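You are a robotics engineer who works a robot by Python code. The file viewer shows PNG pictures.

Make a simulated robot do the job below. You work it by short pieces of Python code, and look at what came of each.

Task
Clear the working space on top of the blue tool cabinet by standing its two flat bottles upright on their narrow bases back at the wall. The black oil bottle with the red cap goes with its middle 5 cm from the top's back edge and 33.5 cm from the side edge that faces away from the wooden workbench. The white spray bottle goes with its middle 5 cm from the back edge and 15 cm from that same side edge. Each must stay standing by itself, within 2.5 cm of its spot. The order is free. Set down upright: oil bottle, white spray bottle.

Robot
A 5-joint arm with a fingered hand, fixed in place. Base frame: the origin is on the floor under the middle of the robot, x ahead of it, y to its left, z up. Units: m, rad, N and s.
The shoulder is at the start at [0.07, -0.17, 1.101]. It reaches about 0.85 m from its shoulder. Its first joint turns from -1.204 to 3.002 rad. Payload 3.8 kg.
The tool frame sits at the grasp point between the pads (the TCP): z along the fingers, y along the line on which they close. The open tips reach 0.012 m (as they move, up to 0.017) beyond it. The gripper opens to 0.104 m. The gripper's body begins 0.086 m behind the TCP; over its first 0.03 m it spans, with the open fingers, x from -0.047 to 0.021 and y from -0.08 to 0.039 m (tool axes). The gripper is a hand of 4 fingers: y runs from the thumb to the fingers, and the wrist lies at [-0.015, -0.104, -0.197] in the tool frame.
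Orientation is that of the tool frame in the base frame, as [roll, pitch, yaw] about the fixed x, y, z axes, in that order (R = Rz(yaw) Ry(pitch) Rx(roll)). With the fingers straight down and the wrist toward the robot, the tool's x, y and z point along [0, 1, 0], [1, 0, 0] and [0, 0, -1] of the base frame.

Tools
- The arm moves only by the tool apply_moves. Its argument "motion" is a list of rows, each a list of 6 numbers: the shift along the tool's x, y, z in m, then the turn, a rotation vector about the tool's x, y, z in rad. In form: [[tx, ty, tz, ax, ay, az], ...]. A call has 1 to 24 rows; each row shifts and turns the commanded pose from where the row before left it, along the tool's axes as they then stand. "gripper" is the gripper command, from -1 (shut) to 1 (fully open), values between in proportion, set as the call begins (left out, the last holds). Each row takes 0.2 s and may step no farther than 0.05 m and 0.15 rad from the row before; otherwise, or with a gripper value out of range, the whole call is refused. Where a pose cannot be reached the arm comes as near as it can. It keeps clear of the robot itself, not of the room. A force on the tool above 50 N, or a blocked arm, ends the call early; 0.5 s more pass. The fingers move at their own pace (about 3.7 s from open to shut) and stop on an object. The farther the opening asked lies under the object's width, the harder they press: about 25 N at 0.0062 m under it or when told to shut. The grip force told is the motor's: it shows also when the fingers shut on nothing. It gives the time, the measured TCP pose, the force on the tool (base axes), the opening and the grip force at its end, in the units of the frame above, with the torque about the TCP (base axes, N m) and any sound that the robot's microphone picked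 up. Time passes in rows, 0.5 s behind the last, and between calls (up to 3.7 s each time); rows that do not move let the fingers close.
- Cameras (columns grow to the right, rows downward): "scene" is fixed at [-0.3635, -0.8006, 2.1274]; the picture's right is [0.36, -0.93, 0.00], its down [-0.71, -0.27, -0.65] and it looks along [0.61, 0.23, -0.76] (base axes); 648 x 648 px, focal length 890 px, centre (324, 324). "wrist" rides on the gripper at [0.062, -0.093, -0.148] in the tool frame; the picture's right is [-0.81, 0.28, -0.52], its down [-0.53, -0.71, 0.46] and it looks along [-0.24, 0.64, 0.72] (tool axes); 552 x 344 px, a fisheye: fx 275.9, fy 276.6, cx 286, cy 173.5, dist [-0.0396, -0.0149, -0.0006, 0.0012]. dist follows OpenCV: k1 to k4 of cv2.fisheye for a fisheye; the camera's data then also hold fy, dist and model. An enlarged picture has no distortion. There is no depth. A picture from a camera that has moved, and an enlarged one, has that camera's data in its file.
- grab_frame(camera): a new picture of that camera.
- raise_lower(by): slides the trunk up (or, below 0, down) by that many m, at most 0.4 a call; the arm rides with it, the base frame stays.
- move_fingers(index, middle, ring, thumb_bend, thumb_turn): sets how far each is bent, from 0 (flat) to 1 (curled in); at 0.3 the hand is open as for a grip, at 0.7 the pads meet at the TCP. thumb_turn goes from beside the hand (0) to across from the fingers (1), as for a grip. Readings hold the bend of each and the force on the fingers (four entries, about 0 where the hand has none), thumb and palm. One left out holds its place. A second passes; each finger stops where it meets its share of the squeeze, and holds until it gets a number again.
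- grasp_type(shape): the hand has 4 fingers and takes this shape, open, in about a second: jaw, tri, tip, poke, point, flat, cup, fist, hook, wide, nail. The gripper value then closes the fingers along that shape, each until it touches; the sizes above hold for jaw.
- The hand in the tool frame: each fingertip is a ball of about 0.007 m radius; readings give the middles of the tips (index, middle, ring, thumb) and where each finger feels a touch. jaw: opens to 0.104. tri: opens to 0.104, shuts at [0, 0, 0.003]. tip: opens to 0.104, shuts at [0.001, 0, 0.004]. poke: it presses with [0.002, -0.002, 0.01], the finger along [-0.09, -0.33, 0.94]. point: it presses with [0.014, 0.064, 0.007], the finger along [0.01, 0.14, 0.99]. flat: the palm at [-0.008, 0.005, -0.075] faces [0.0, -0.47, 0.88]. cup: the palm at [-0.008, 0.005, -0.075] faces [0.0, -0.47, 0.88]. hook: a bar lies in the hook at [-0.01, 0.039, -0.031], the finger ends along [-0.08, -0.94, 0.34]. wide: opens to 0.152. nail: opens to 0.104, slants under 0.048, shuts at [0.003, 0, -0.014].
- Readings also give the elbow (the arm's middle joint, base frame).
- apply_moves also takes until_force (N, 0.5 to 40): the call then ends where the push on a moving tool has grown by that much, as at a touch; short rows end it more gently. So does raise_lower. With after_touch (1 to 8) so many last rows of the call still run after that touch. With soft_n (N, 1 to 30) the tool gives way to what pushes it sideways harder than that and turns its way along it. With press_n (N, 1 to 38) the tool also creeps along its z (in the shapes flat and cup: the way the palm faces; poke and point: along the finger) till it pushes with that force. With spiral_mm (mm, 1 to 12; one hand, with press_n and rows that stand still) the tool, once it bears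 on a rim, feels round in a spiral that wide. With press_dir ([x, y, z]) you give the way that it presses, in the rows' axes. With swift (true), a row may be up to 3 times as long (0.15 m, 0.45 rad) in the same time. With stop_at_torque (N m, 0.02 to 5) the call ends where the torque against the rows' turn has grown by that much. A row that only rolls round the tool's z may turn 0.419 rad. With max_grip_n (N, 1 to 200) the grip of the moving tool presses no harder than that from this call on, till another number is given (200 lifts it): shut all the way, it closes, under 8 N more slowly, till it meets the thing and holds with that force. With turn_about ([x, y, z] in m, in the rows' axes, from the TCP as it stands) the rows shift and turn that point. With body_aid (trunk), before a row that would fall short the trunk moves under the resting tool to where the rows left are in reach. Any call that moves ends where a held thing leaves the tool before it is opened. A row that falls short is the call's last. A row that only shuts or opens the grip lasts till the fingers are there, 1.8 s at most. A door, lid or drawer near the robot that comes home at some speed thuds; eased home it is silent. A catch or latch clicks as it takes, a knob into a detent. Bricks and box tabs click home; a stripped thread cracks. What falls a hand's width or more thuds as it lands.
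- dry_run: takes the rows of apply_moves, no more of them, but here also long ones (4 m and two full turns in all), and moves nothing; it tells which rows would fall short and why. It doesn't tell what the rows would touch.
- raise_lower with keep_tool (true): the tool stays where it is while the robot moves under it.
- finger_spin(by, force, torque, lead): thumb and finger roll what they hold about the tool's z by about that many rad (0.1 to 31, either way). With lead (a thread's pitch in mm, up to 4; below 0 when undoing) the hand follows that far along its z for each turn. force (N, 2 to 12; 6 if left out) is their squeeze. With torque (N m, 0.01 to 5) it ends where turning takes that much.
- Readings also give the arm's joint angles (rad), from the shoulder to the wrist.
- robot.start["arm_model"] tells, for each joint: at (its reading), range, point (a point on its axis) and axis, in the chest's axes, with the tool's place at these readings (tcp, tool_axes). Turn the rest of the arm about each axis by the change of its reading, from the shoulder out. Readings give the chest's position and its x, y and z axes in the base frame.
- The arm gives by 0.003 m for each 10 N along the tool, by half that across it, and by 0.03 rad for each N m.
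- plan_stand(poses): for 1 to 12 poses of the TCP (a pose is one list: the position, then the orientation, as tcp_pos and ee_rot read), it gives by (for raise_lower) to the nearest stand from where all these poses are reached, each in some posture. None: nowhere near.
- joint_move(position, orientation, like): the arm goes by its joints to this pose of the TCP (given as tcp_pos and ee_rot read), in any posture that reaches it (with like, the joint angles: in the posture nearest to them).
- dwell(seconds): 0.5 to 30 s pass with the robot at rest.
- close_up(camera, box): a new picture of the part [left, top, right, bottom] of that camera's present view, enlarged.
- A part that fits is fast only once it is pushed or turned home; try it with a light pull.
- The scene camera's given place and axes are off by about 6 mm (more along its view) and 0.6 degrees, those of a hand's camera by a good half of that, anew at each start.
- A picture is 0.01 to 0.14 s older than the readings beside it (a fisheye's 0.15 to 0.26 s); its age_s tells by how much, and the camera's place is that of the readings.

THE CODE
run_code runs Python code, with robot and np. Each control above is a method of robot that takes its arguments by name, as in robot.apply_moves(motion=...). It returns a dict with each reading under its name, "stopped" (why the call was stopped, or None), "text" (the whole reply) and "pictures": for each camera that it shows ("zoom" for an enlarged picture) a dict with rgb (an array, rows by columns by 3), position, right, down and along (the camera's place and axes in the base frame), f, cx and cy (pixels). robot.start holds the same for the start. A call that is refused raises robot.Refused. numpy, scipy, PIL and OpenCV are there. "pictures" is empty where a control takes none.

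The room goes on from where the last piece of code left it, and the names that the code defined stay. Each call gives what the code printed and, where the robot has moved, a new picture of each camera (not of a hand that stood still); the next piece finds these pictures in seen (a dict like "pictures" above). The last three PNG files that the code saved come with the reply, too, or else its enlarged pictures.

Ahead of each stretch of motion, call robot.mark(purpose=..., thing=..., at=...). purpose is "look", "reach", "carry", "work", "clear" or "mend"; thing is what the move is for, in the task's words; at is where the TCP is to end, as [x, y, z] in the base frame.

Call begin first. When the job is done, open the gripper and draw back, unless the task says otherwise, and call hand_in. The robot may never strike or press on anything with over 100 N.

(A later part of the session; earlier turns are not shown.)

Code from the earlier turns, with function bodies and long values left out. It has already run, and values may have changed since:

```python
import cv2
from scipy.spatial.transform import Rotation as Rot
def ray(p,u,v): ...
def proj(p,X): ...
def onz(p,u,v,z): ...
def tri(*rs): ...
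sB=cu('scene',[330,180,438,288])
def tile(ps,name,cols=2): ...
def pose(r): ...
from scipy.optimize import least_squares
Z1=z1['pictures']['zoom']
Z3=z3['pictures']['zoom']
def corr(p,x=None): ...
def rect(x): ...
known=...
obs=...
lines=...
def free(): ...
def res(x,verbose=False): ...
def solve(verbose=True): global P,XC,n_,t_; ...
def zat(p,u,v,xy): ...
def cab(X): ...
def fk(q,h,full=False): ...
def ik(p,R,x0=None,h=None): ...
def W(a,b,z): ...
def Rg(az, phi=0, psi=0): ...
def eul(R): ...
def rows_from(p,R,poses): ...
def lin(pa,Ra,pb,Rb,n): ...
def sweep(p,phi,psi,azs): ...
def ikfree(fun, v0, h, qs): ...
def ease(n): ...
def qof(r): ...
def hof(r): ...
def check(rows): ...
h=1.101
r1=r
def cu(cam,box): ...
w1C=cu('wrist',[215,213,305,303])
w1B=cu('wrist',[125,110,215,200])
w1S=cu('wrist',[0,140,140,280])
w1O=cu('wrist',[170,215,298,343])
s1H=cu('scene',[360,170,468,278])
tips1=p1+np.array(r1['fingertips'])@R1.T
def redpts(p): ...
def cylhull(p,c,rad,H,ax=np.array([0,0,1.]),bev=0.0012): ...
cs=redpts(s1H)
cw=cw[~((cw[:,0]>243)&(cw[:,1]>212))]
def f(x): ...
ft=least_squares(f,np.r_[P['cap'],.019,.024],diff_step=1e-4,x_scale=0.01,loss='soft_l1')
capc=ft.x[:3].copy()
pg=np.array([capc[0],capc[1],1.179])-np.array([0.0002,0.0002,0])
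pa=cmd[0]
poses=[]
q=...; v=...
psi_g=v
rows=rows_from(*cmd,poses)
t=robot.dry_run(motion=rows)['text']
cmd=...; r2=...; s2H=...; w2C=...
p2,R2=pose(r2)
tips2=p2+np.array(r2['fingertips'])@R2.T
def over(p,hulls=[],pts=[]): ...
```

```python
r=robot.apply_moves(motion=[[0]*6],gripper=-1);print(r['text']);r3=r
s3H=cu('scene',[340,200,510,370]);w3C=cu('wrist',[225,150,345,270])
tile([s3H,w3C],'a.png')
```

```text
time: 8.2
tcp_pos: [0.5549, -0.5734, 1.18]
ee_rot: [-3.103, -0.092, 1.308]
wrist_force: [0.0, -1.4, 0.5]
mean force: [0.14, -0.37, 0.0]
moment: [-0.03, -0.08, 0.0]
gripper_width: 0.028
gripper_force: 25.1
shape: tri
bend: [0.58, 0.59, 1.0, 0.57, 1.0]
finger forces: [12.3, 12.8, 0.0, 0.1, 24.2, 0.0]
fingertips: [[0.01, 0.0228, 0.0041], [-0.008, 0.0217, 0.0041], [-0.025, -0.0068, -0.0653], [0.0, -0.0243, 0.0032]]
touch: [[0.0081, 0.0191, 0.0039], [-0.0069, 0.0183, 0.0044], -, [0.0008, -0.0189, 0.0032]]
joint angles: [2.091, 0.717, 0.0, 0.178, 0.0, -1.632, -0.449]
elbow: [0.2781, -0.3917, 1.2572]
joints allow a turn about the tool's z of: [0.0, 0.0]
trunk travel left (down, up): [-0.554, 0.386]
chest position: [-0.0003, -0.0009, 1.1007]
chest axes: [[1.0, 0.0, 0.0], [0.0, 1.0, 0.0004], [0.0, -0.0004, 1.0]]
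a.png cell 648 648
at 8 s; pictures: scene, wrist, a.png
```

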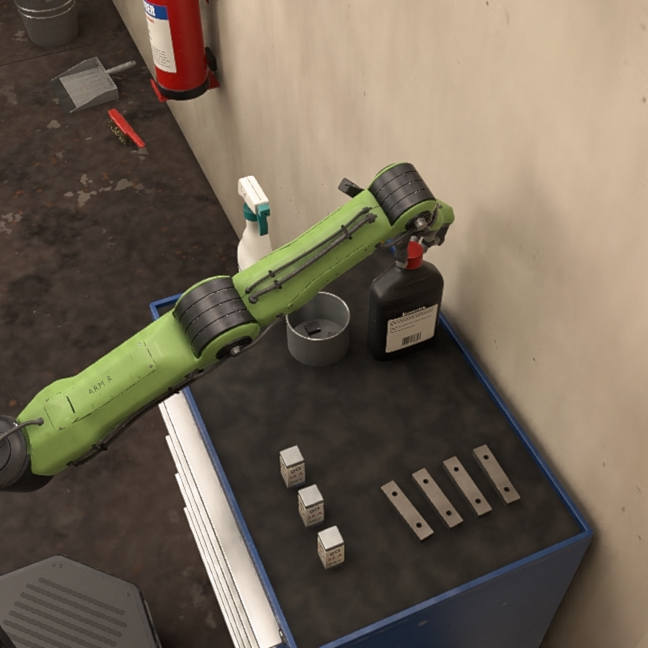

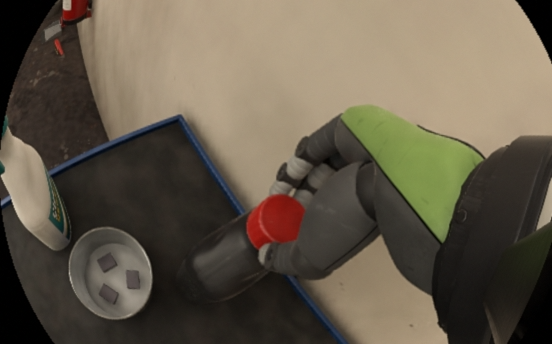

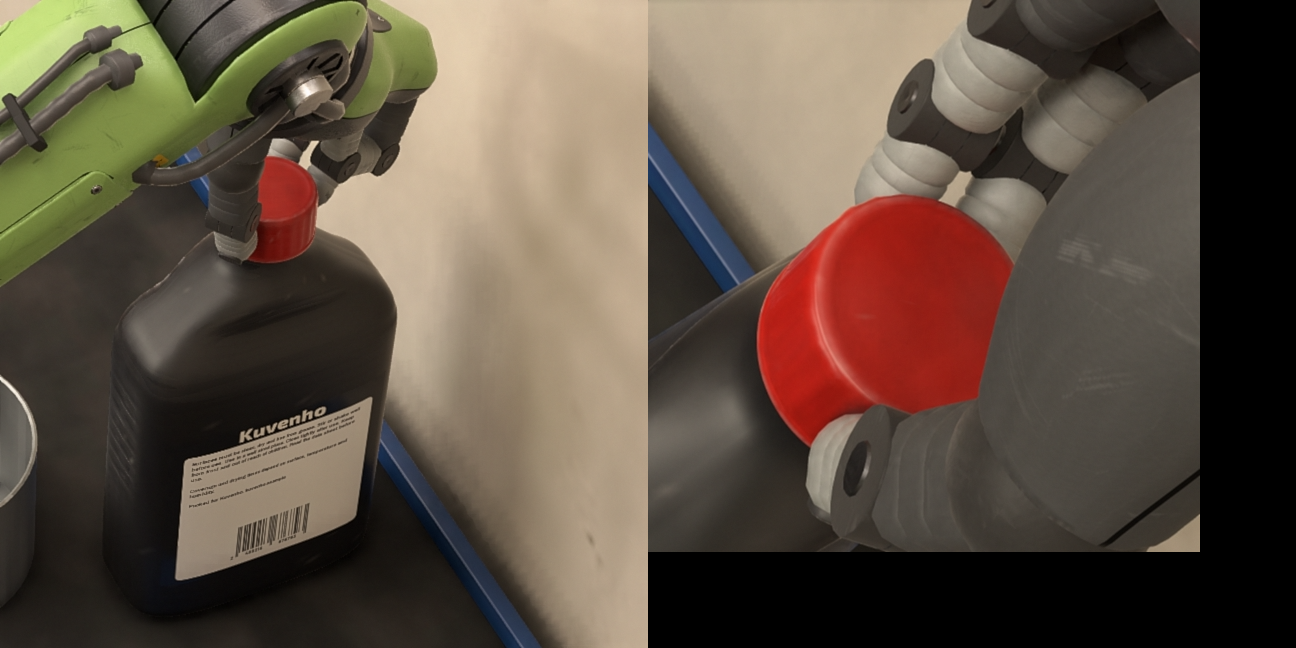

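```python
pl=W(.047,.331,1.179)
for turn in [70,75,78,80,82]:
    print(turn,ik(pl,Rg(-15-turn,5,psi_g),np.r_[1.1,.85,.9,-1.6,.8,1.35]))
robot.mark(purpose='carry',thing='black oil bottle',at=[float(v) for v in pl])
r=robot.raise_lower(by=0.03);print(r['text']);r4=r
s4H=cu('scene',[340,200,510,370]);w4C=cu('wrist',[225,150,345,270])
tile([s4H,w4C],'a.png')
```

```text
70 (array([ 1.1032,  0.8665,  0.971 , -1.7137,  0.7936,  1.3105]), np.float64(2.972828170077132e-15), np.float64(4.453814492131144e-15))
75 (array([ 1.0113,  0.8553,  0.9673, -1.6826,  0.9245,  1.3521]), np.float64(1.0297418802159199e-13), np.float64(8.045874590537095e-14))
78 (array([ 0.9485,  0.8422,  0.9489, -1.6446,  1.0116,  1.3859]), np.float64(4.719725558409901e-09), np.float64(9.774863316387223e-09))
80 (array([ 0.8965,  0.8269,  0.9196, -1.5959,  1.0798,  1.4189]), np.float64(3.1119843540110844e-09), np.float64(7.1728774793795675e-09))
82 (array([ 0.8274,  0.7989,  0.8533, -1.4968,  1.1655,  1.4721]), np.float64(0.0008788540512008673), np.float64(0.0033424869978444247))
time: 9.3
tcp_pos: [0.557, -0.5742, 1.2125]
ee_rot: [-3.104, -0.089, 1.307]
wrist_force: [0.4, -0.1, -0.1]
moment: [-0.03, 0.02, -0.02]
gripper_width: 0.0219
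gripper_force: 25.2
shape: tri
bend: [0.68, 0.71, 1.0, 0.64, 1.0]
finger forces: [0.1, 0.1, 0.0, 0.0, 0.0, 0.1]
fingertips: [[0.0084, 0.013, 0.0007], [-0.0088, 0.0079, -0.0005], [-0.0251, -0.0042, -0.0655], [0.0009, -0.0027, -0.0034]]
joint angles: [2.091, 0.716, 0.0, 0.187, 0.0, -1.634, -0.447]
elbow: [0.2777, -0.3943, 1.2857]
trunk travel left (down, up): [-0.584, 0.356]
chest position: [0.0012, -0.0008, 1.1316]
chest axes: [[1.0, 0.0, -0.0012], [0.0, 1.0, 0.0018], [0.0012, -0.0018, 1.0]]
a.png cell 648 648
at 9 s; pictures: scene, wrist, a.png
```

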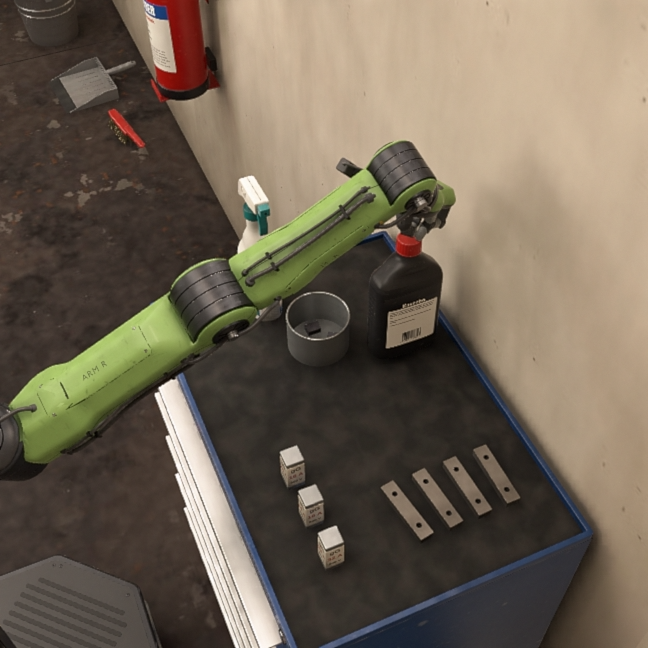

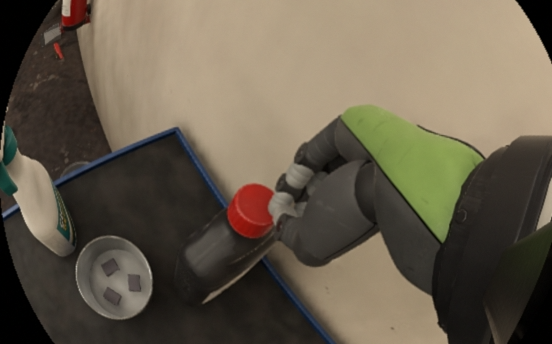

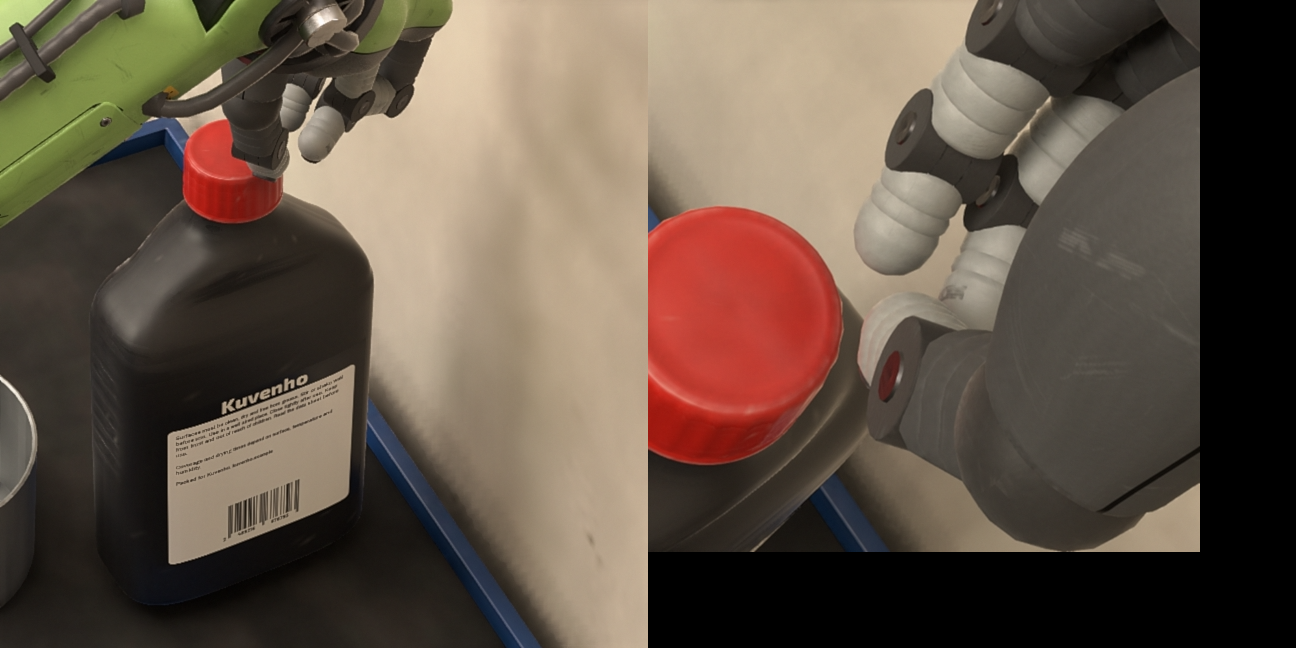

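```python
g=robot.grab_frame(camera='scene');print(g['text'])
s5H=cu('scene',[340,200,510,370]);w5C=cu('wrist',[170,165,320,315])
tile([g['pictures']['scene'],s5H,w5C],'a.png')
```

```text
taken
a.png cell 648 648
at 11 s; pictures: a.png
```

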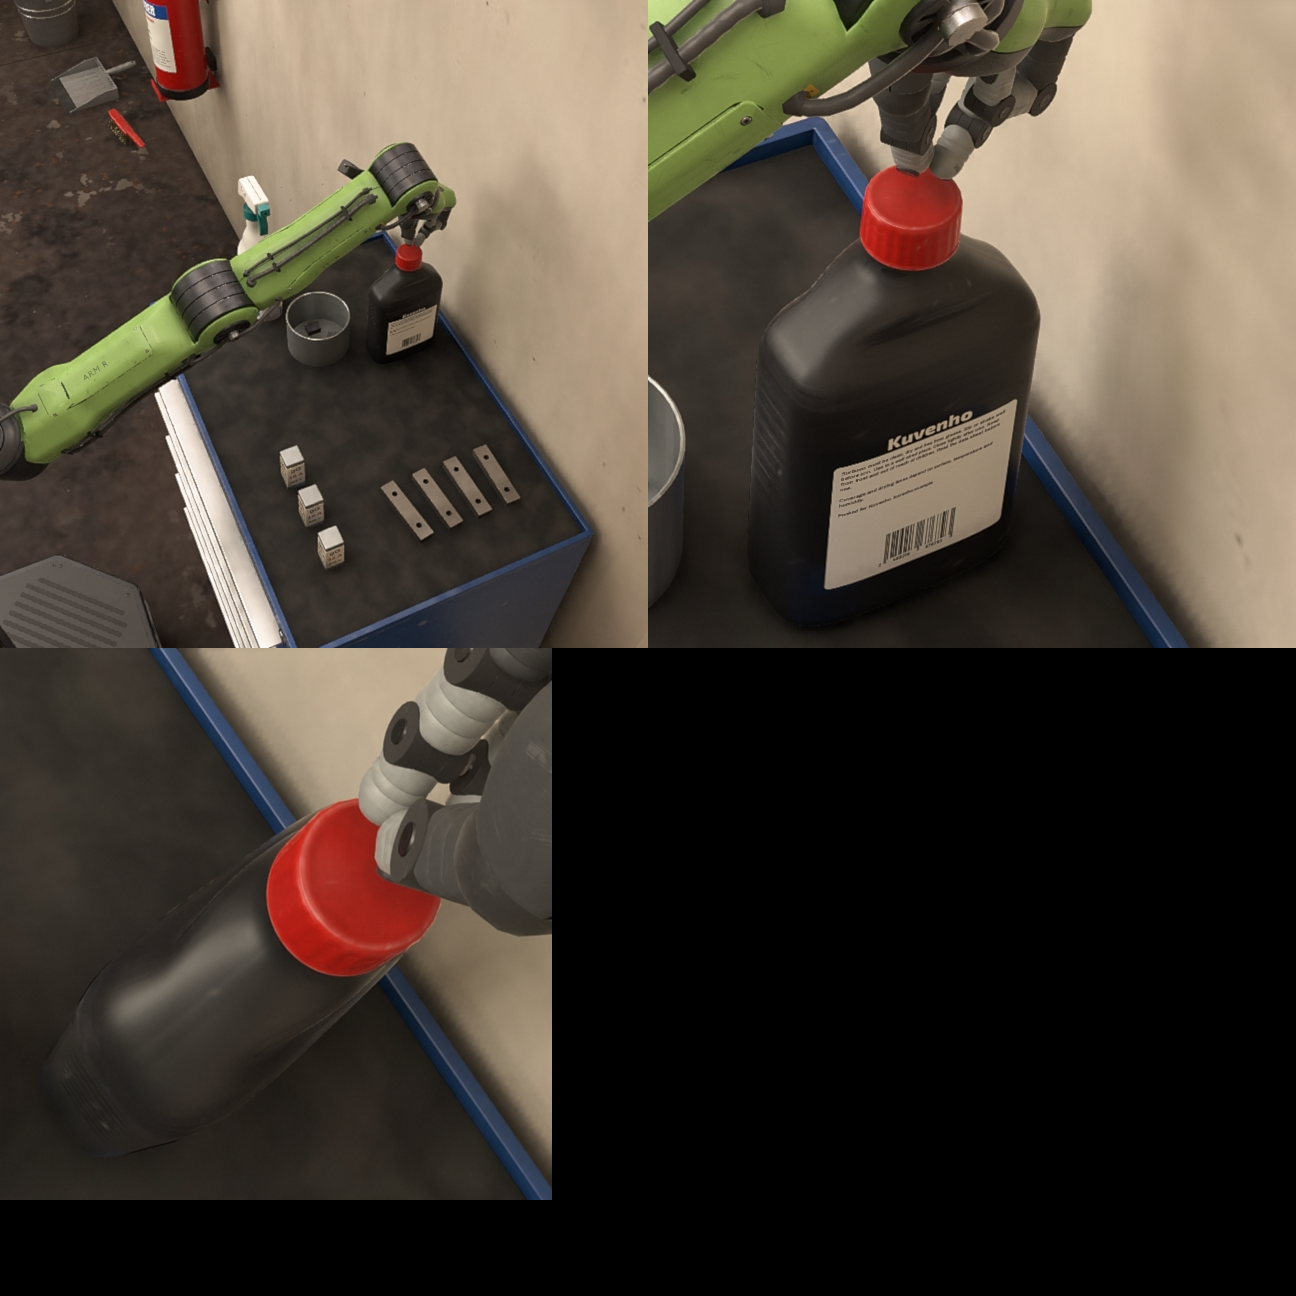

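```python
print(r4['stopped'],s4H['age_s'],w4C['age_s'])
print('cap at slip',tri(ray(corr(s4H),233,152),ray(corr(w4C),722-648,318)))
print('cap now',tri(ray(corr(s5H),913-648,196),ray(corr(w5C),372,872-648)))
# label corners before (s3H) -> 3D on the face plane, then pose at slip
face=capc+t_*0.027
def onplane(p,u,v,X0,nn):
    o,d=ray(corr(p),u,v);return o+d*((X0-o)@nn)/(d@nn)
L3=np.array([onplane(s3H,u,v,face,t_) for u,v in [(184,460),(372,396),(357,520),(175,581)]]+[capc])
print([cab(x) for x in L3])
for nm,p,uv in [('slip',s4H,[(167,433),(354,364),(349,497),(168,565),(233,152)]),('now',s5H,[(186,469),(369,399),(354,524),(177,590),(265,196)])]:
    def f(x): return (proj(corr(p),(L3-capc)@Rot.from_rotvec(x[3:]).as_matrix().T+capc+x[:3])-uv).ravel()
    ft=least_squares(f,np.zeros(6),x_scale=0.01);print(nm,ft.x,np.std(ft.fun))
sN=cu('scene',[385,235,435,285]);wN=cu('wrist',[225,190,295,260])
def bright(p,g=0.55): return dict(rgb=(255*(p['rgb']/255.)**g).astype(np.uint8))
tile([bright(sN),bright(wN),bright(s4H),bright(w2C)],'a.png')
```

```text
None 0.102 0.173
cap at slip (array([ 0.5599, -0.5516,  1.191 ]), [0.00542808181461685, 0.005428081814616722])
cap now (array([ 0.553, -0.572,  1.184]), [0.0006135947375568211, 0.0006135947375567109])
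[array([0.1318, 0.2738, 1.0723]), array([0.0444, 0.2738, 1.0723]), array([0.0429, 0.2738, 0.9899]), array([0.1313, 0.2738, 0.9919]), array([0.0885, 0.2468, 1.1872])]
slip [ 0.0078  0.0175  0.0072 -0.0638  0.0342  0.0239] 0.5279417433392547
now [ 0.0021  0.0015 -0.0063 -0.0027  0.0077  0.0428] 0.1796524143812115
a.png cell 648 648
at 11 s; pictures: a.png
```

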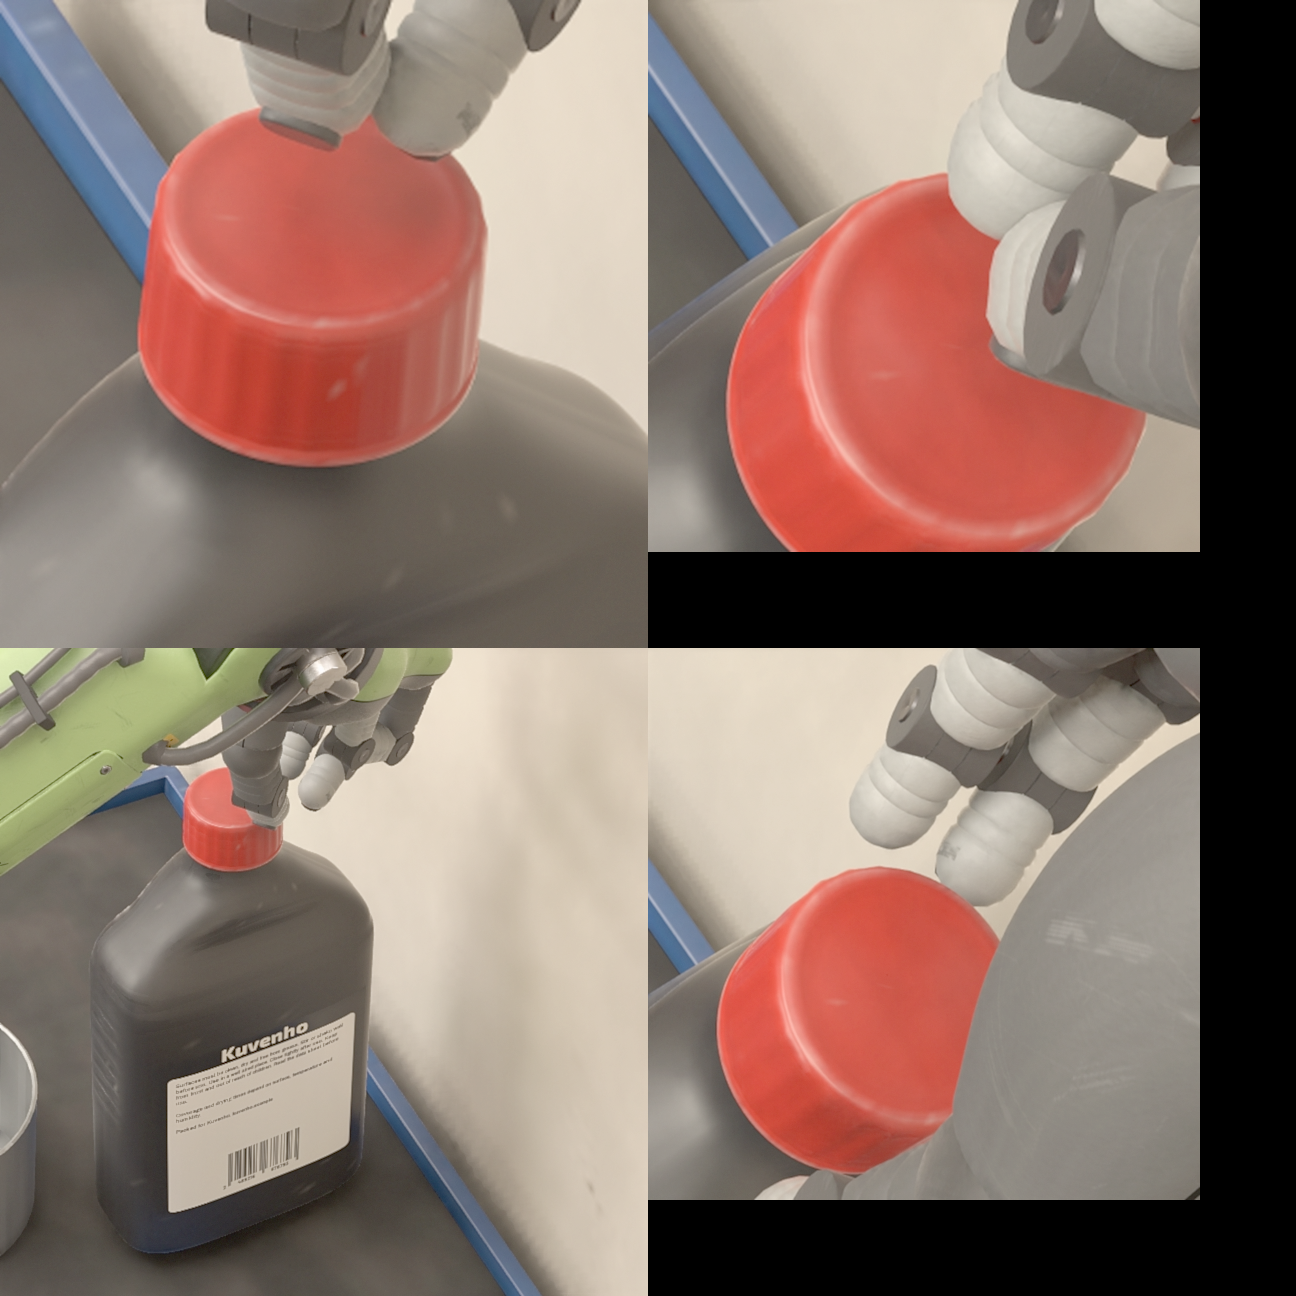

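```python
oilxy=np.array([0.5515,-0.573])
def feas(p,R,seeds):
    for x0 in seeds:
        x,ep,er=ik(p,R,x0)
        if ep<3e-4 and er<2e-3: return x
    return None
seeds=[np.r_[.7,.7,1.3,-.9,0,1.3],np.r_[1.6,.7,.5,-1.2,0,1.0],np.r_[.1,.7,1.5,-.5,-1,1.35],np.r_[.1,.7,1.5,-.5,1,1.35]]
import time;t0=time.time()
for phi in [-90,-70,-50,-30,30,50,70,90]:
    for nm,p in [('pick',np.r_[oilxy,1.09]),('place',W(.047,.331,1.09))]:
        d=Rg(0,phi,0)@np.array([0,.6017,.7987]);daz=np.degrees(np.arctan2(d[1],d[0]))
        out=[];x=None
        for a in range(-100,41,10):
            az=round((a-daz)/5)*5
            x=feas(p,Rg(az,phi,0),([x] if x is not None else [])+seeds[:2])
            if x is not None: out.append((az,x))
        print(phi,nm,'daz',round(daz),[(az,round(float(x[5]),2),round(float(x[0]),1)) for az,x in out])
print(time.time()-t0)
```

```text
-90 pick daz -53 [(15, 1.1, 0.4), (25, 0.69, 2.0), (35, 0.64, 2.5), (55, 1.43, -0.0), (65, 1.35, -0.1), (75, 1.27, -0.1)]
-90 place daz -53 [(5, 1.08, 0.4), (15, 0.74, 1.9), (25, 0.68, 2.3), (45, 1.46, 0.1), (55, 1.37, -0.0), (65, 1.28, -0.1)]
-70 pick daz -51 [(10, 1.26, 0.3), (20, 1.33, 0.0), (30, 1.37, -0.1), (40, 1.33, -0.2), (50, 1.34, -0.3), (60, 1.32, -0.3), (70, 1.28, -0.3), (80, 1.17, -0.2)]
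-70 place daz -51 [(0, 1.26, 0.3), (10, 1.32, 0.1), (20, 1.33, -0.1), (30, 1.41, -0.1), (40, 1.37, -0.2), (50, 1.34, -0.3), (60, 1.29, -0.3), (70, 1.14, -0.2)]
-50 pick daz -45 [(-5, 1.35, 0.4), (5, 1.47, 0.2), (15, 0.88, 1.8), (25, 0.83, 2.1), (35, 0.81, 2.4), (45, 1.32, -0.5), (55, 1.31, -0.5), (65, 1.27, -0.5)]
-50 place daz -45 [(-15, 1.36, 0.4), (-5, 1.47, 0.3), (5, 0.93, 1.7), (15, 0.88, 2.0), (25, 0.87, 2.2), (35, 1.33, -0.6), (45, 1.31, -0.5), (55, 1.26, -0.5)]
-30 pick daz -34 [(-25, 1.45, 0.5), (-15, 1.07, 1.3), (-5, 1.0, 1.6), (5, 0.95, 1.8), (15, 0.91, 2.0), (25, 0.91, 2.2), (35, 1.33, -0.8), (45, 1.3, -0.7), (55, 1.25, -0.7)]
-30 place daz -34 [(-35, 1.45, 0.6), (-25, 1.11, 1.3), (-15, 1.04, 1.5), (-5, 1.0, 1.7), (5, 0.97, 1.9), (15, 0.97, 2.1), (25, 1.33, -0.8), (35, 1.29, -0.8), (45, 1.19, -0.7)]
30 pick daz 34 [(-105, 1.39, 0.4), (-95, 1.09, 1.1), (-85, 1.02, 1.4), (-75, 0.97, 1.6), (-65, 0.93, 1.8), (-55, 0.91, 2.0), (-45, 0.91, 2.2), (-35, 1.31, -0.8), (-25, 1.25, -0.7)]
30 place daz 34 [(-115, 1.22, 0.8), (-105, 1.12, 1.1), (-95, 1.05, 1.3), (-85, 1.01, 1.5), (-75, 0.98, 1.7), (-65, 0.96, 1.9), (-55, 0.98, 2.1), (-45, 1.3, -0.8), (-35, 1.19, -0.8)]
50 pick daz 45 [(-105, 1.05, 1.0), (-95, 0.95, 1.4), (-85, 0.88, 1.7), (-75, 0.84, 1.9), (-65, 0.81, 2.2), (-55, 0.83, 2.4), (-45, 1.28, -0.5), (-35, 1.21, -0.5)]
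50 place daz 45 [(-115, 1.07, 1.0), (-105, 0.98, 1.3), (-95, 0.92, 1.6), (-85, 0.88, 1.9), (-75, 0.87, 2.1), (-65, 0.88, 2.3), (-55, 1.28, -0.6), (-45, 1.17, -0.5)]
70 pick daz 51 [(-110, 1.08, 0.6), (-100, 0.89, 1.4), (-90, 0.8, 1.7), (-80, 0.74, 2.1), (-70, 0.72, 2.4), (-50, 1.27, -0.3), (-40, 1.16, -0.3)]
70 place daz 51 [(-120, 1.09, 0.6), (-110, 0.92, 1.2), (-100, 0.84, 1.6), (-90, 0.79, 2.0), (-80, 0.76, 2.3), (-60, 1.28, -0.3)]
90 pick daz 53 [(-105, 0.97, 0.7), (-95, 0.75, 1.6), (-85, 0.66, 2.1), (-75, 0.63, 2.5), (-55, 1.35, 0.0), (-45, 1.22, -0.0)]
90 place daz 53 [(-105, 0.8, 1.5), (-95, 0.71, 2.0), (-85, 0.67, 2.4), (-55, 1.22, 0.0)]
6.470617771148682
at 11 s; pictures: none, as the robot has not moved
```

```python
for phi in [-60,-45,-35]:
  for psi in [0]:
    print('phi',phi,'psi',psi)
    x=np.r_[-.5,1.3,1.3,-.5,-1,1.31]
    for az in range(47,-44,-6):
        u=np.clip((47-az)/70,0,1);p=np.r_[oilxy,1.10]*(1-u)+u*W(.05,.331,1.10)
        x,ep,er=ik(p,Rg(az,phi,psi),x)
        pts=fk(x[:5],x[5],True)[2]
        print('  ',az,x,round(ep,4),round(er,3),'elb',pts[2],'wr',pts[3])
```

```text
phi -60 psi 0
   47 [-0.4119  1.5979  1.5725 -0.0331  0.3755  1.3277] 0.0 0.0 elb [ 0.1006 -0.5088  1.3244] wr [ 0.3608 -0.5379  1.2116]
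   41 [-0.42    1.6146  1.615  -0.1717  0.4347  1.3253] 0.0 0.0 elb [ 0.1029 -0.5086  1.327 ] wr [ 0.3631 -0.5256  1.2116]
   35 [-0.4422  1.6599  1.6525 -0.3056  0.5251  1.3183] 0.0 0.0 elb [ 0.1095 -0.5075  1.3331] wr [ 0.3673 -0.514   1.2116]
   29 [-0.4886  1.7347  1.6796 -0.4316  0.6515  1.3105] 0.0 0.0 elb [ 0.122  -0.5043  1.3456] wr [ 0.3736 -0.5031  1.2116]
   23 [-0.5692  1.833   1.69   -0.5477  0.8138  1.3078] 0.0 0.0 elb [ 0.1422 -0.4973  1.3662] wr [ 0.3817 -0.4932  1.2116]
   17 [-0.6972  1.9495  1.6763 -0.6551  1.0156  1.3174] 0.0 0.0 elb [ 0.1731 -0.4848  1.3948] wr [ 0.3916 -0.4845  1.2116]
   11 [-0.9109  2.0951  1.6188 -0.7574  1.2882  1.3506] 0.0 0.0 elb [ 0.2222 -0.4633  1.4316] wr [ 0.403  -0.4772  1.2116]
   5 [-1.1519  2.2144  1.5168 -0.8284  1.5573  1.4005] 0.0039 0.03 elb [ 0.268  -0.441   1.4566] wr [ 0.4071 -0.477   1.2104]
   -1 [-1.1519  2.1864  1.5123 -0.8515  1.5824  1.4009] 0.0132 0.099 elb [ 0.261  -0.4466  1.4538] wr [ 0.3997 -0.4843  1.2076]
   -7 [-1.1519  2.1584  1.5076 -0.8729  1.6069  1.4016] 0.0227 0.168 elb [ 0.2538 -0.452   1.4513] wr [ 0.3922 -0.4916  1.2052]
   -13 [-1.1519  2.1303  1.5028 -0.8929  1.631   1.4026] 0.0325 0.237 elb [ 0.2465 -0.4571  1.4491] wr [ 0.3844 -0.4986  1.203 ]
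   -19 [-1.1519  2.1022  1.4979 -0.9113  1.655   1.404 ] 0.0424 0.306 elb [ 0.239  -0.4621  1.4471] wr [ 0.3764 -0.5054  1.2011]
   -25 [-1.1519  2.0765  1.4987 -0.9332  1.6806  1.406 ] 0.0529 0.378 elb [ 0.2321 -0.4664  1.4461] wr [ 0.3684 -0.5102  1.1995]
   -31 [ 0.5938  0.9824  1.5199 -1.5322 -0.2562  1.2298] 0.0395 0.172 elb [ 0.1999 -0.4518  1.0903] wr [ 0.447  -0.4884  1.2277]
   -37 [ 0.569   0.9915  1.5138 -1.5705 -0.1804  1.2432] 0.0521 0.22 elb [ 0.195  -0.4535  1.1027] wr [ 0.4455 -0.4917  1.2333]
   -43 [ 0.5474  0.997   1.5033 -1.6105 -0.104   1.2572] 0.0644 0.265 elb [ 0.1911 -0.4545  1.1154] wr [ 0.4447 -0.4954  1.239 ]
phi -45 psi 0
   47 [-0.5857  1.8441  1.4354  0.1927  0.7781  1.3278] 0.0 0.0 elb [ 0.1452 -0.4963  1.388 ] wr [ 0.386  -0.5614  1.2501]
   41 [-0.6094  1.85    1.4696  0.0687  0.8429  1.3368] 0.0 0.0 elb [ 0.1477 -0.4957  1.3967] wr [ 0.3857 -0.5516  1.2501]
   35 [-0.6413  1.8699  1.4967 -0.0488  0.9242  1.3434] 0.0 0.0 elb [ 0.1534 -0.4938  1.406 ] wr [ 0.3871 -0.5422  1.2501]
   29 [-0.6862  1.9043  1.5148 -0.1593  1.0245  1.3495] 0.0 0.0 elb [ 0.1631 -0.4902  1.4169] wr [ 0.3903 -0.5332  1.2501]
   23 [-0.7498  1.9535  1.5211 -0.262   1.1468  1.3574] 0.0 0.0 elb [ 0.1779 -0.4843  1.4301] wr [ 0.3952 -0.5249  1.2501]
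   17 [-0.8402  2.0182  1.5111 -0.3557  1.2959  1.37  ] 0.0 0.0 elb [ 0.199  -0.4755  1.4461] wr [ 0.4016 -0.5175  1.2501]
   11 [-0.9709  2.1012  1.4755 -0.439   1.4817  1.3919] 0.0 0.0 elb [ 0.2283 -0.4623  1.4646] wr [ 0.4096 -0.511   1.2501]
   5 [-1.1519  2.199   1.3999 -0.5051  1.7074  1.4276] 0.0007 0.006 elb [ 0.2641 -0.4441  1.4819] wr [ 0.4173 -0.5068  1.2498]
   -1 [-1.1519  2.1736  1.4    -0.5362  1.7478  1.4282] 0.0078 0.07 elb [ 0.2577 -0.4491  1.4797] wr [ 0.4094 -0.5129  1.2469]
   -7 [-1.1519  2.1478  1.3991 -0.564   1.7871  1.4292] 0.0153 0.134 elb [ 0.2511 -0.4539  1.4777] wr [ 0.4013 -0.5191  1.2444]
   -13 [-1.1519  2.1218  1.3974 -0.5888  1.8257  1.4305] 0.0232 0.199 elb [ 0.2442 -0.4587  1.4759] wr [ 0.3931 -0.5253  1.2421]
   -19 [-1.1519  2.0955  1.3949 -0.6108  1.8639  1.432 ] 0.0313 0.263 elb [ 0.2372 -0.4632  1.4744] wr [ 0.3847 -0.5315  1.2402]
   -25 [-1.1519  2.0715  1.3977 -0.635   1.9041  1.4344] 0.04 0.33 elb [ 0.2308 -0.4672  1.4738] wr [ 0.3765 -0.5357  1.2386]
   -31 [-1.1519  2.0519  1.4114 -0.6658  1.9484  1.4379] 0.0494 0.4 elb [ 0.2254 -0.4704  1.4749] wr [ 0.3687 -0.5363  1.2375]
   -37 [-1.1519  2.0316  1.424  -0.6926  1.9932  1.4417] 0.059 0.471 elb [ 0.2198 -0.4735  1.4763] wr [ 0.3608 -0.537   1.2368]
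   -43 [-1.1519  2.0106  1.4356 -0.7153  2.0391  1.446 ] 0.0687 0.541 elb [ 0.2139 -0.4766  1.478 ] wr [ 0.3528 -0.5378  1.2367]
phi -35 psi 0
   47 [-0.6669  1.9635  1.2959  0.4139  0.9948  1.3183] 0.0 0.0 elb [ 0.1735 -0.483   1.4023] wr [ 0.4065 -0.5805  1.2702]
   41 [-0.6941  1.9579  1.3311  0.293   1.0553  1.3342] 0.0 0.0 elb [ 0.1746 -0.4838  1.414 ] wr [ 0.4041 -0.5728  1.2702]
   35 [-0.7259  1.9628  1.3586  0.1799  1.1285  1.3472] 0.0 0.0 elb [ 0.1781 -0.4831  1.4247] wr [ 0.4032 -0.5651  1.2702]
   29 [-0.7656  1.9785  1.378   0.0742  1.2154  1.3586] 0.0 0.0 elb [ 0.1844 -0.4811  1.4352] wr [ 0.4039 -0.5577  1.2702]
   23 [-0.8168  2.005   1.3877 -0.0237  1.3177  1.3699] 0.0 0.0 elb [ 0.1942 -0.4774  1.4462] wr [ 0.4061 -0.5507  1.2702]
   17 [-0.884   2.043   1.3855 -0.1132  1.4381  1.3828] 0.0 0.0 elb [ 0.208  -0.4717  1.458 ] wr [ 0.4098 -0.5443  1.2702]
   11 [-0.9734  2.0932  1.367  -0.1926  1.5807  1.3996] 0.0 0.0 elb [ 0.2265 -0.4636  1.4706] wr [ 0.415  -0.5385  1.2702]
   5 [-1.0949  2.1579  1.3241 -0.2594  1.7525  1.4232] 0.0 0.0 elb [ 0.2506 -0.4521  1.4833] wr [ 0.4214 -0.5337  1.2702]
   -1 [-1.1519  2.172   1.3008 -0.3034  1.8577  1.4355] 0.0035 0.037 elb [ 0.2573 -0.4494  1.4867] wr [ 0.4191 -0.5354  1.2683]
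   -7 [-1.1519  2.1481  1.3033 -0.3373  1.9061  1.4367] 0.0094 0.097 elb [ 0.2511 -0.4539  1.4852] wr [ 0.4108 -0.5407  1.2656]
   -13 [-1.1519  2.1237  1.3045 -0.3674  1.9534  1.4381] 0.0158 0.157 elb [ 0.2448 -0.4583  1.4838] wr [ 0.4023 -0.5462  1.2631]
   -19 [-1.1519  2.099   1.3045 -0.3938  2.      1.4397] 0.0225 0.217 elb [ 0.2382 -0.4626  1.4825] wr [ 0.3938 -0.5518  1.2609]
   -25 [-1.1519  2.0766  1.3097 -0.4223  2.0486  1.4421] 0.0297 0.28 elb [ 0.2322 -0.4664  1.4821] wr [ 0.3855 -0.5555  1.259 ]
   -31 [-1.1519  2.0587  1.3259 -0.4573  2.1012  1.4457] 0.0376 0.346 elb [ 0.2272 -0.4693  1.4835] wr [ 0.3779 -0.5555  1.2574]
   -37 [-1.1519  2.04    1.3405 -0.4874  2.1541  1.4495] 0.0457 0.412 elb [ 0.2221 -0.4722  1.4851] wr [ 0.3703 -0.5557  1.2563]
   -43 [-1.1519  2.0209  1.3535 -0.5127  2.2079  1.4536] 0.054 0.477 elb [ 0.2168 -0.4751  1.4868] wr [ 0.3626 -0.5562  1.2557]
at 11 s; pictures: none, as the robot has not moved
```

```python
def section(L,T,r,n=10):
    r=min(r,T,L);o=[]
    for sx,sy,a0 in [(1,1,0),(-1,1,90),(-1,-1,180),(1,-1,270)]:
        a=np.radians(a0+np.linspace(0,90,n));o.append(np.c_[sx*(L-r)+r*np.cos(a),sy*(T-r)+r*np.sin(a)])
    return np.vstack(o)
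def model(prof,xy,az,z0):
    Rz=Rot.from_euler('z',az,degrees=True).as_matrix()
    return [np.c_[section(L,T,r),np.full(40,hh)]@Rz.T+np.r_[xy,z0] for hh,L,T,r in prof]
def draw(p,rings,g=0.55):
    im=bright(p,g)['rgb'].copy()
    for X in rings: cv2.polylines(im,[np.round(proj(corr(p),X)).astype(np.int32)],True,(0,255,0),1)
    return dict(rgb=im)
oprof=[(0.003,.056,.028,.012),(.155,.056,.028,.012),(.175,.052,.026,.016),(.192,.036,.021,.018),(.207,.017,.017,.017),(.208,.019,.019,.019),(.230,.019,.019,.019)]
oilxy=np.array([0.5525,-0.5725])
rg=model(oprof,oilxy,-43.3,0.955)
tile([draw(s5H,rg),draw(w5C,rg),draw(w1O,model(oprof,[.556,-.573],-45.7,.955)),bright(w1O,.45)],'a.png')
for phi in [-50,-45,-40,-35]:
    print('phi',phi)
    x=np.r_[.3,1.3,1.2,-.9,-.6,1.45]
    for az in range(0,-44,-4):
        x,ep,er=ik(W(.05,.325,1.09),Rg(az,phi,0),x)
        if ep<0.002:print('  ',az,x,round(ep,4),round(er,3),'elb',fk(x[:5],x[5],True)[2][2])
```

```text
a.png cell 648 648
phi -50
   -4 [ 0.2849  0.7874  1.1726 -0.7711 -0.1882  1.4724] 0.0 0.0 elb [ 0.1656 -0.4099  1.251 ]
   -8 [ 0.3192  0.8165  1.2578 -0.928  -0.165   1.4329] 0.0 0.0 elb [ 0.171  -0.4168  1.2216]
   -12 [ 0.38    0.8403  1.3227 -1.0824 -0.1654  1.3892] 0.0 0.0 elb [ 0.1814 -0.4223  1.1899]
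   -16 [ 0.4859  0.8627  1.377  -1.2541 -0.2039  1.3304] 0.0 0.0 elb [ 0.1992 -0.4273  1.1491]
phi -45
   -12 [ 0.3699  0.7711  1.1368 -0.8995 -0.1221  1.4654] 0.0 0.0 elb [ 0.1855 -0.406   1.2493]
   -16 [ 0.4166  0.8004  1.2199 -1.0612 -0.1094  1.4203] 0.0 0.0 elb [ 0.1926 -0.413   1.2162]
   -20 [ 0.5047  0.8292  1.2894 -1.2366 -0.1307  1.362 ] 0.0 0.0 elb [ 0.2067 -0.4197  1.1757]
phi -40
   -16 [ 0.4264  0.7386  1.0267 -0.8829 -0.0735  1.487 ] 0.0014 0.009 elb [ 0.2007 -0.3979  1.2708]
   -20 [ 0.4548  0.762   1.0956 -1.014  -0.047   1.4549] 0.0 0.0 elb [ 0.2044 -0.4038  1.2474]
   -24 [ 0.5187  0.7947  1.1828 -1.19   -0.0479  1.3999] 0.0 0.0 elb [ 0.2135 -0.4117  1.2081]
   -28 [ 0.7131  0.8413  1.2741 -1.4541 -0.1505  1.287 ] 0.0008 0.004 elb [ 0.2403 -0.4225  1.1354]
phi -35
   -24 [ 0.5027  0.728   0.955  -0.9525  0.0156  1.487 ] 0.0005 0.003 elb [ 0.2179 -0.3953  1.2793]
   -28 [ 0.5377  0.7591  1.0519 -1.1154  0.0367  1.4415] 0.0 0.0 elb [ 0.2215 -0.403   1.2452]
   -32 [ 0.6389  0.8015  1.1565 -1.3328  0.0067  1.3632] 0.0 0.0 elb [ 0.2345 -0.4133  1.1914]
at 11 s; pictures: a.png
```

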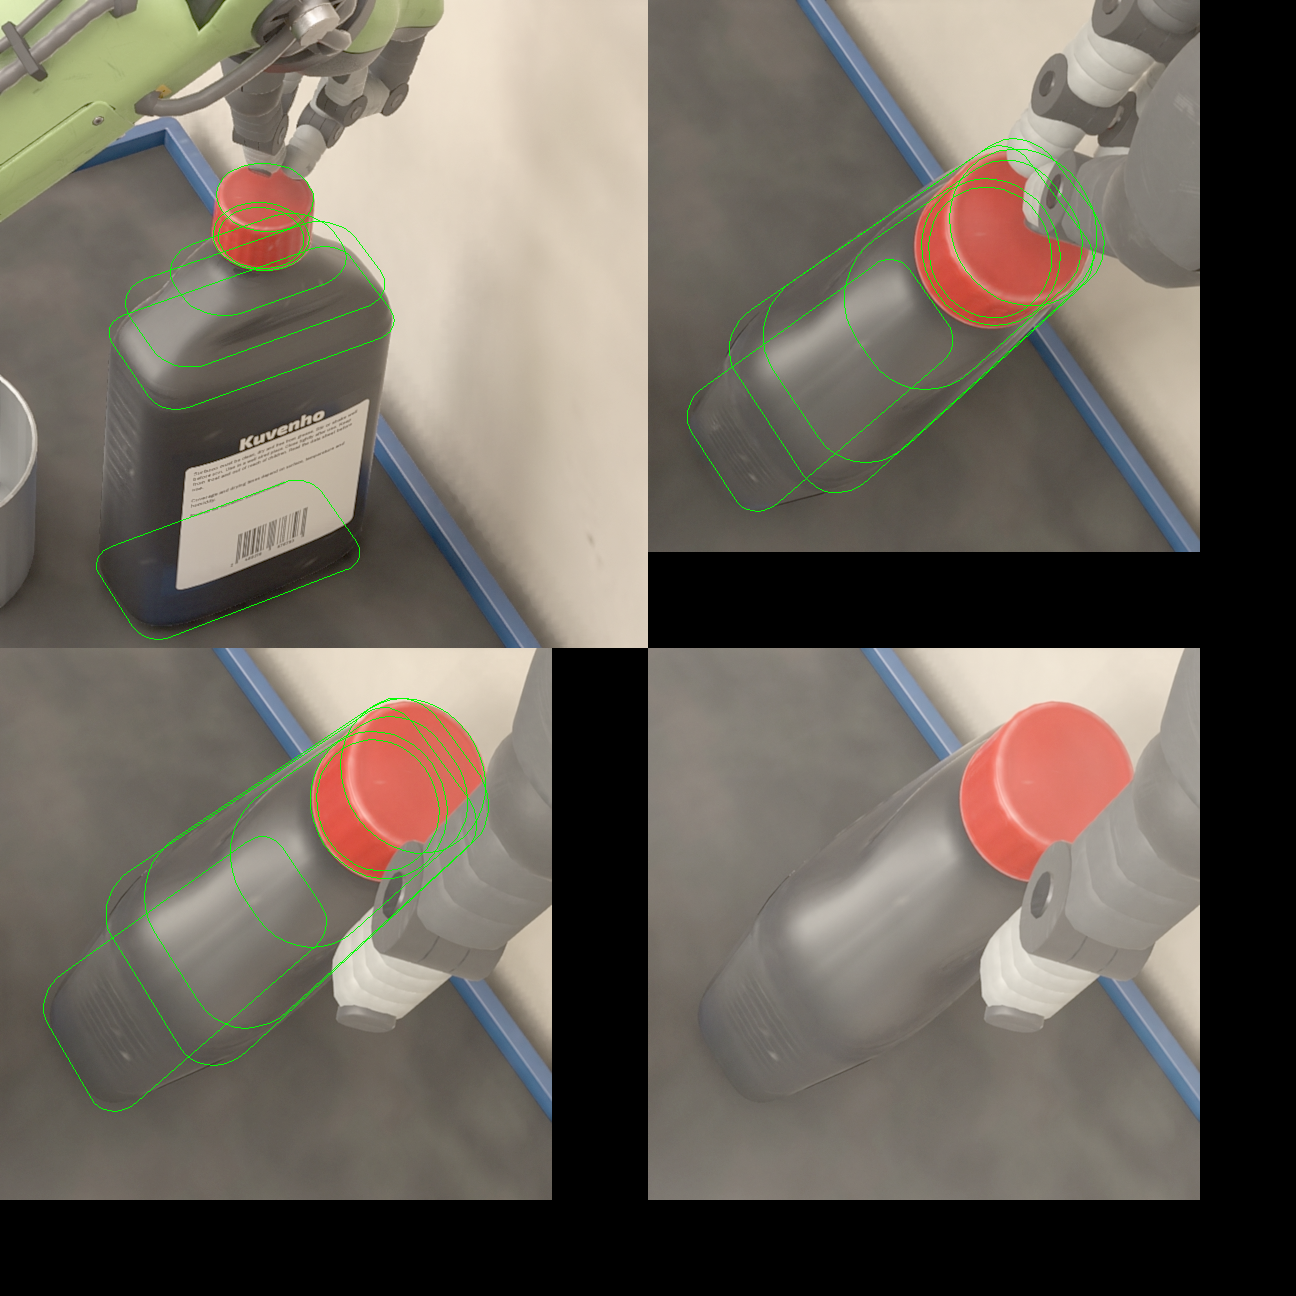

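```python
ZM=0.955
oprof=[(0.0,.055,.029,.014),(.08,.055,.029,.014),(.16,.055,.029,.016),(.175,.050,.026,.02),(.192,.033,.021,.02),(.208,.019,.019,.019),(.230,.019,.019,.019)]
# cup rim
cupS=[(407,389),(314,457),(500,460),(408,529)]
print('cup',tri(ray(corr(Z1),407,459),ray(corr(w1S),160,911-552)))
for z in [1.02,1.03,1.04]: print(z,[cab(onz(corr(Z1),u,v,z))[:2] for u,v in cupS])
print('fuses',[cab(onz(corr(Z3),u,v,ZM)) for u,v in [(232,428),(256,480),(282,535)]])
def grasp_oil(xy,az,phi,u=-0.013,zt=1.094):
    e=np.array([np.cos(np.radians(az-90)),np.sin(np.radians(az-90))])
    return np.r_[np.array(xy[:2])+u*e,zt],Rg(az,phi,0)
PHI=-38
gp,gR=grasp_oil(oilxy,46.7,PHI);xg=ik(gp,gR,np.r_[-.6,1.9,1.3,.3,.9,1.32]);print(xg)
for az in [-24,-26,-27,-28,-29]:
    print(az,ik(*grasp_oil(W(.05,.328,0),az,PHI),np.r_[.5,.8,1.15,-1.2,0,1.4]))
```

```text
cup (array([ 0.5007, -0.4422,  1.0384]), [0.002677419648998257, 0.0026774196489982804])
1.02 [array([0.1899, 0.1307]), array([0.258, 0.157]), array([0.1634, 0.2009]), array([0.2303, 0.2259])]
1.03 [array([0.1934, 0.1391]), array([0.2609, 0.1651]), array([0.1672, 0.2086]), array([0.2335, 0.2334])]
1.04 [array([0.1969, 0.1474]), array([0.2638, 0.1732]), array([0.1709, 0.2163]), array([0.2367, 0.2409])]
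fuses [array([0.3525, 0.4173, 0.955 ]), array([0.3531, 0.488 , 0.955 ]), array([0.353 , 0.5584, 0.955 ])]
(array([-0.651 ,  1.893 ,  1.402 ,  0.2755,  0.8984,  1.3379]), np.float64(8.926737165923548e-13), np.float64(3.7275678502120196e-12))
-24 (array([ 0.5014,  0.7668,  1.1549, -1.1507, -0.0147,  1.4292]), np.float64(4.024762934099042e-11), np.float64(2.934835265217584e-10))
-26 (array([ 0.548 ,  0.7846,  1.1977, -1.248 , -0.0258,  1.3953]), np.float64(2.8192242849819204e-10), np.float64(8.906849390834381e-10))
-27 (array([ 0.582 ,  0.7948,  1.2202, -1.3049, -0.0396,  1.3734]), np.float64(1.0075005240945159e-11), np.float64(3.020287135555668e-11))
-28 (array([ 0.6353,  0.8079,  1.2462, -1.3783, -0.0681,  1.3418]), np.float64(2.110785097813969e-10), np.float64(3.092983370904028e-10))
-29 (array([ 0.7173,  0.8235,  1.2716, -1.468 , -0.1182,  1.2982]), np.float64(0.0008249723426478447), np.float64(0.0040275167067469935))
at 11 s; pictures: none, as the robot has not moved
```

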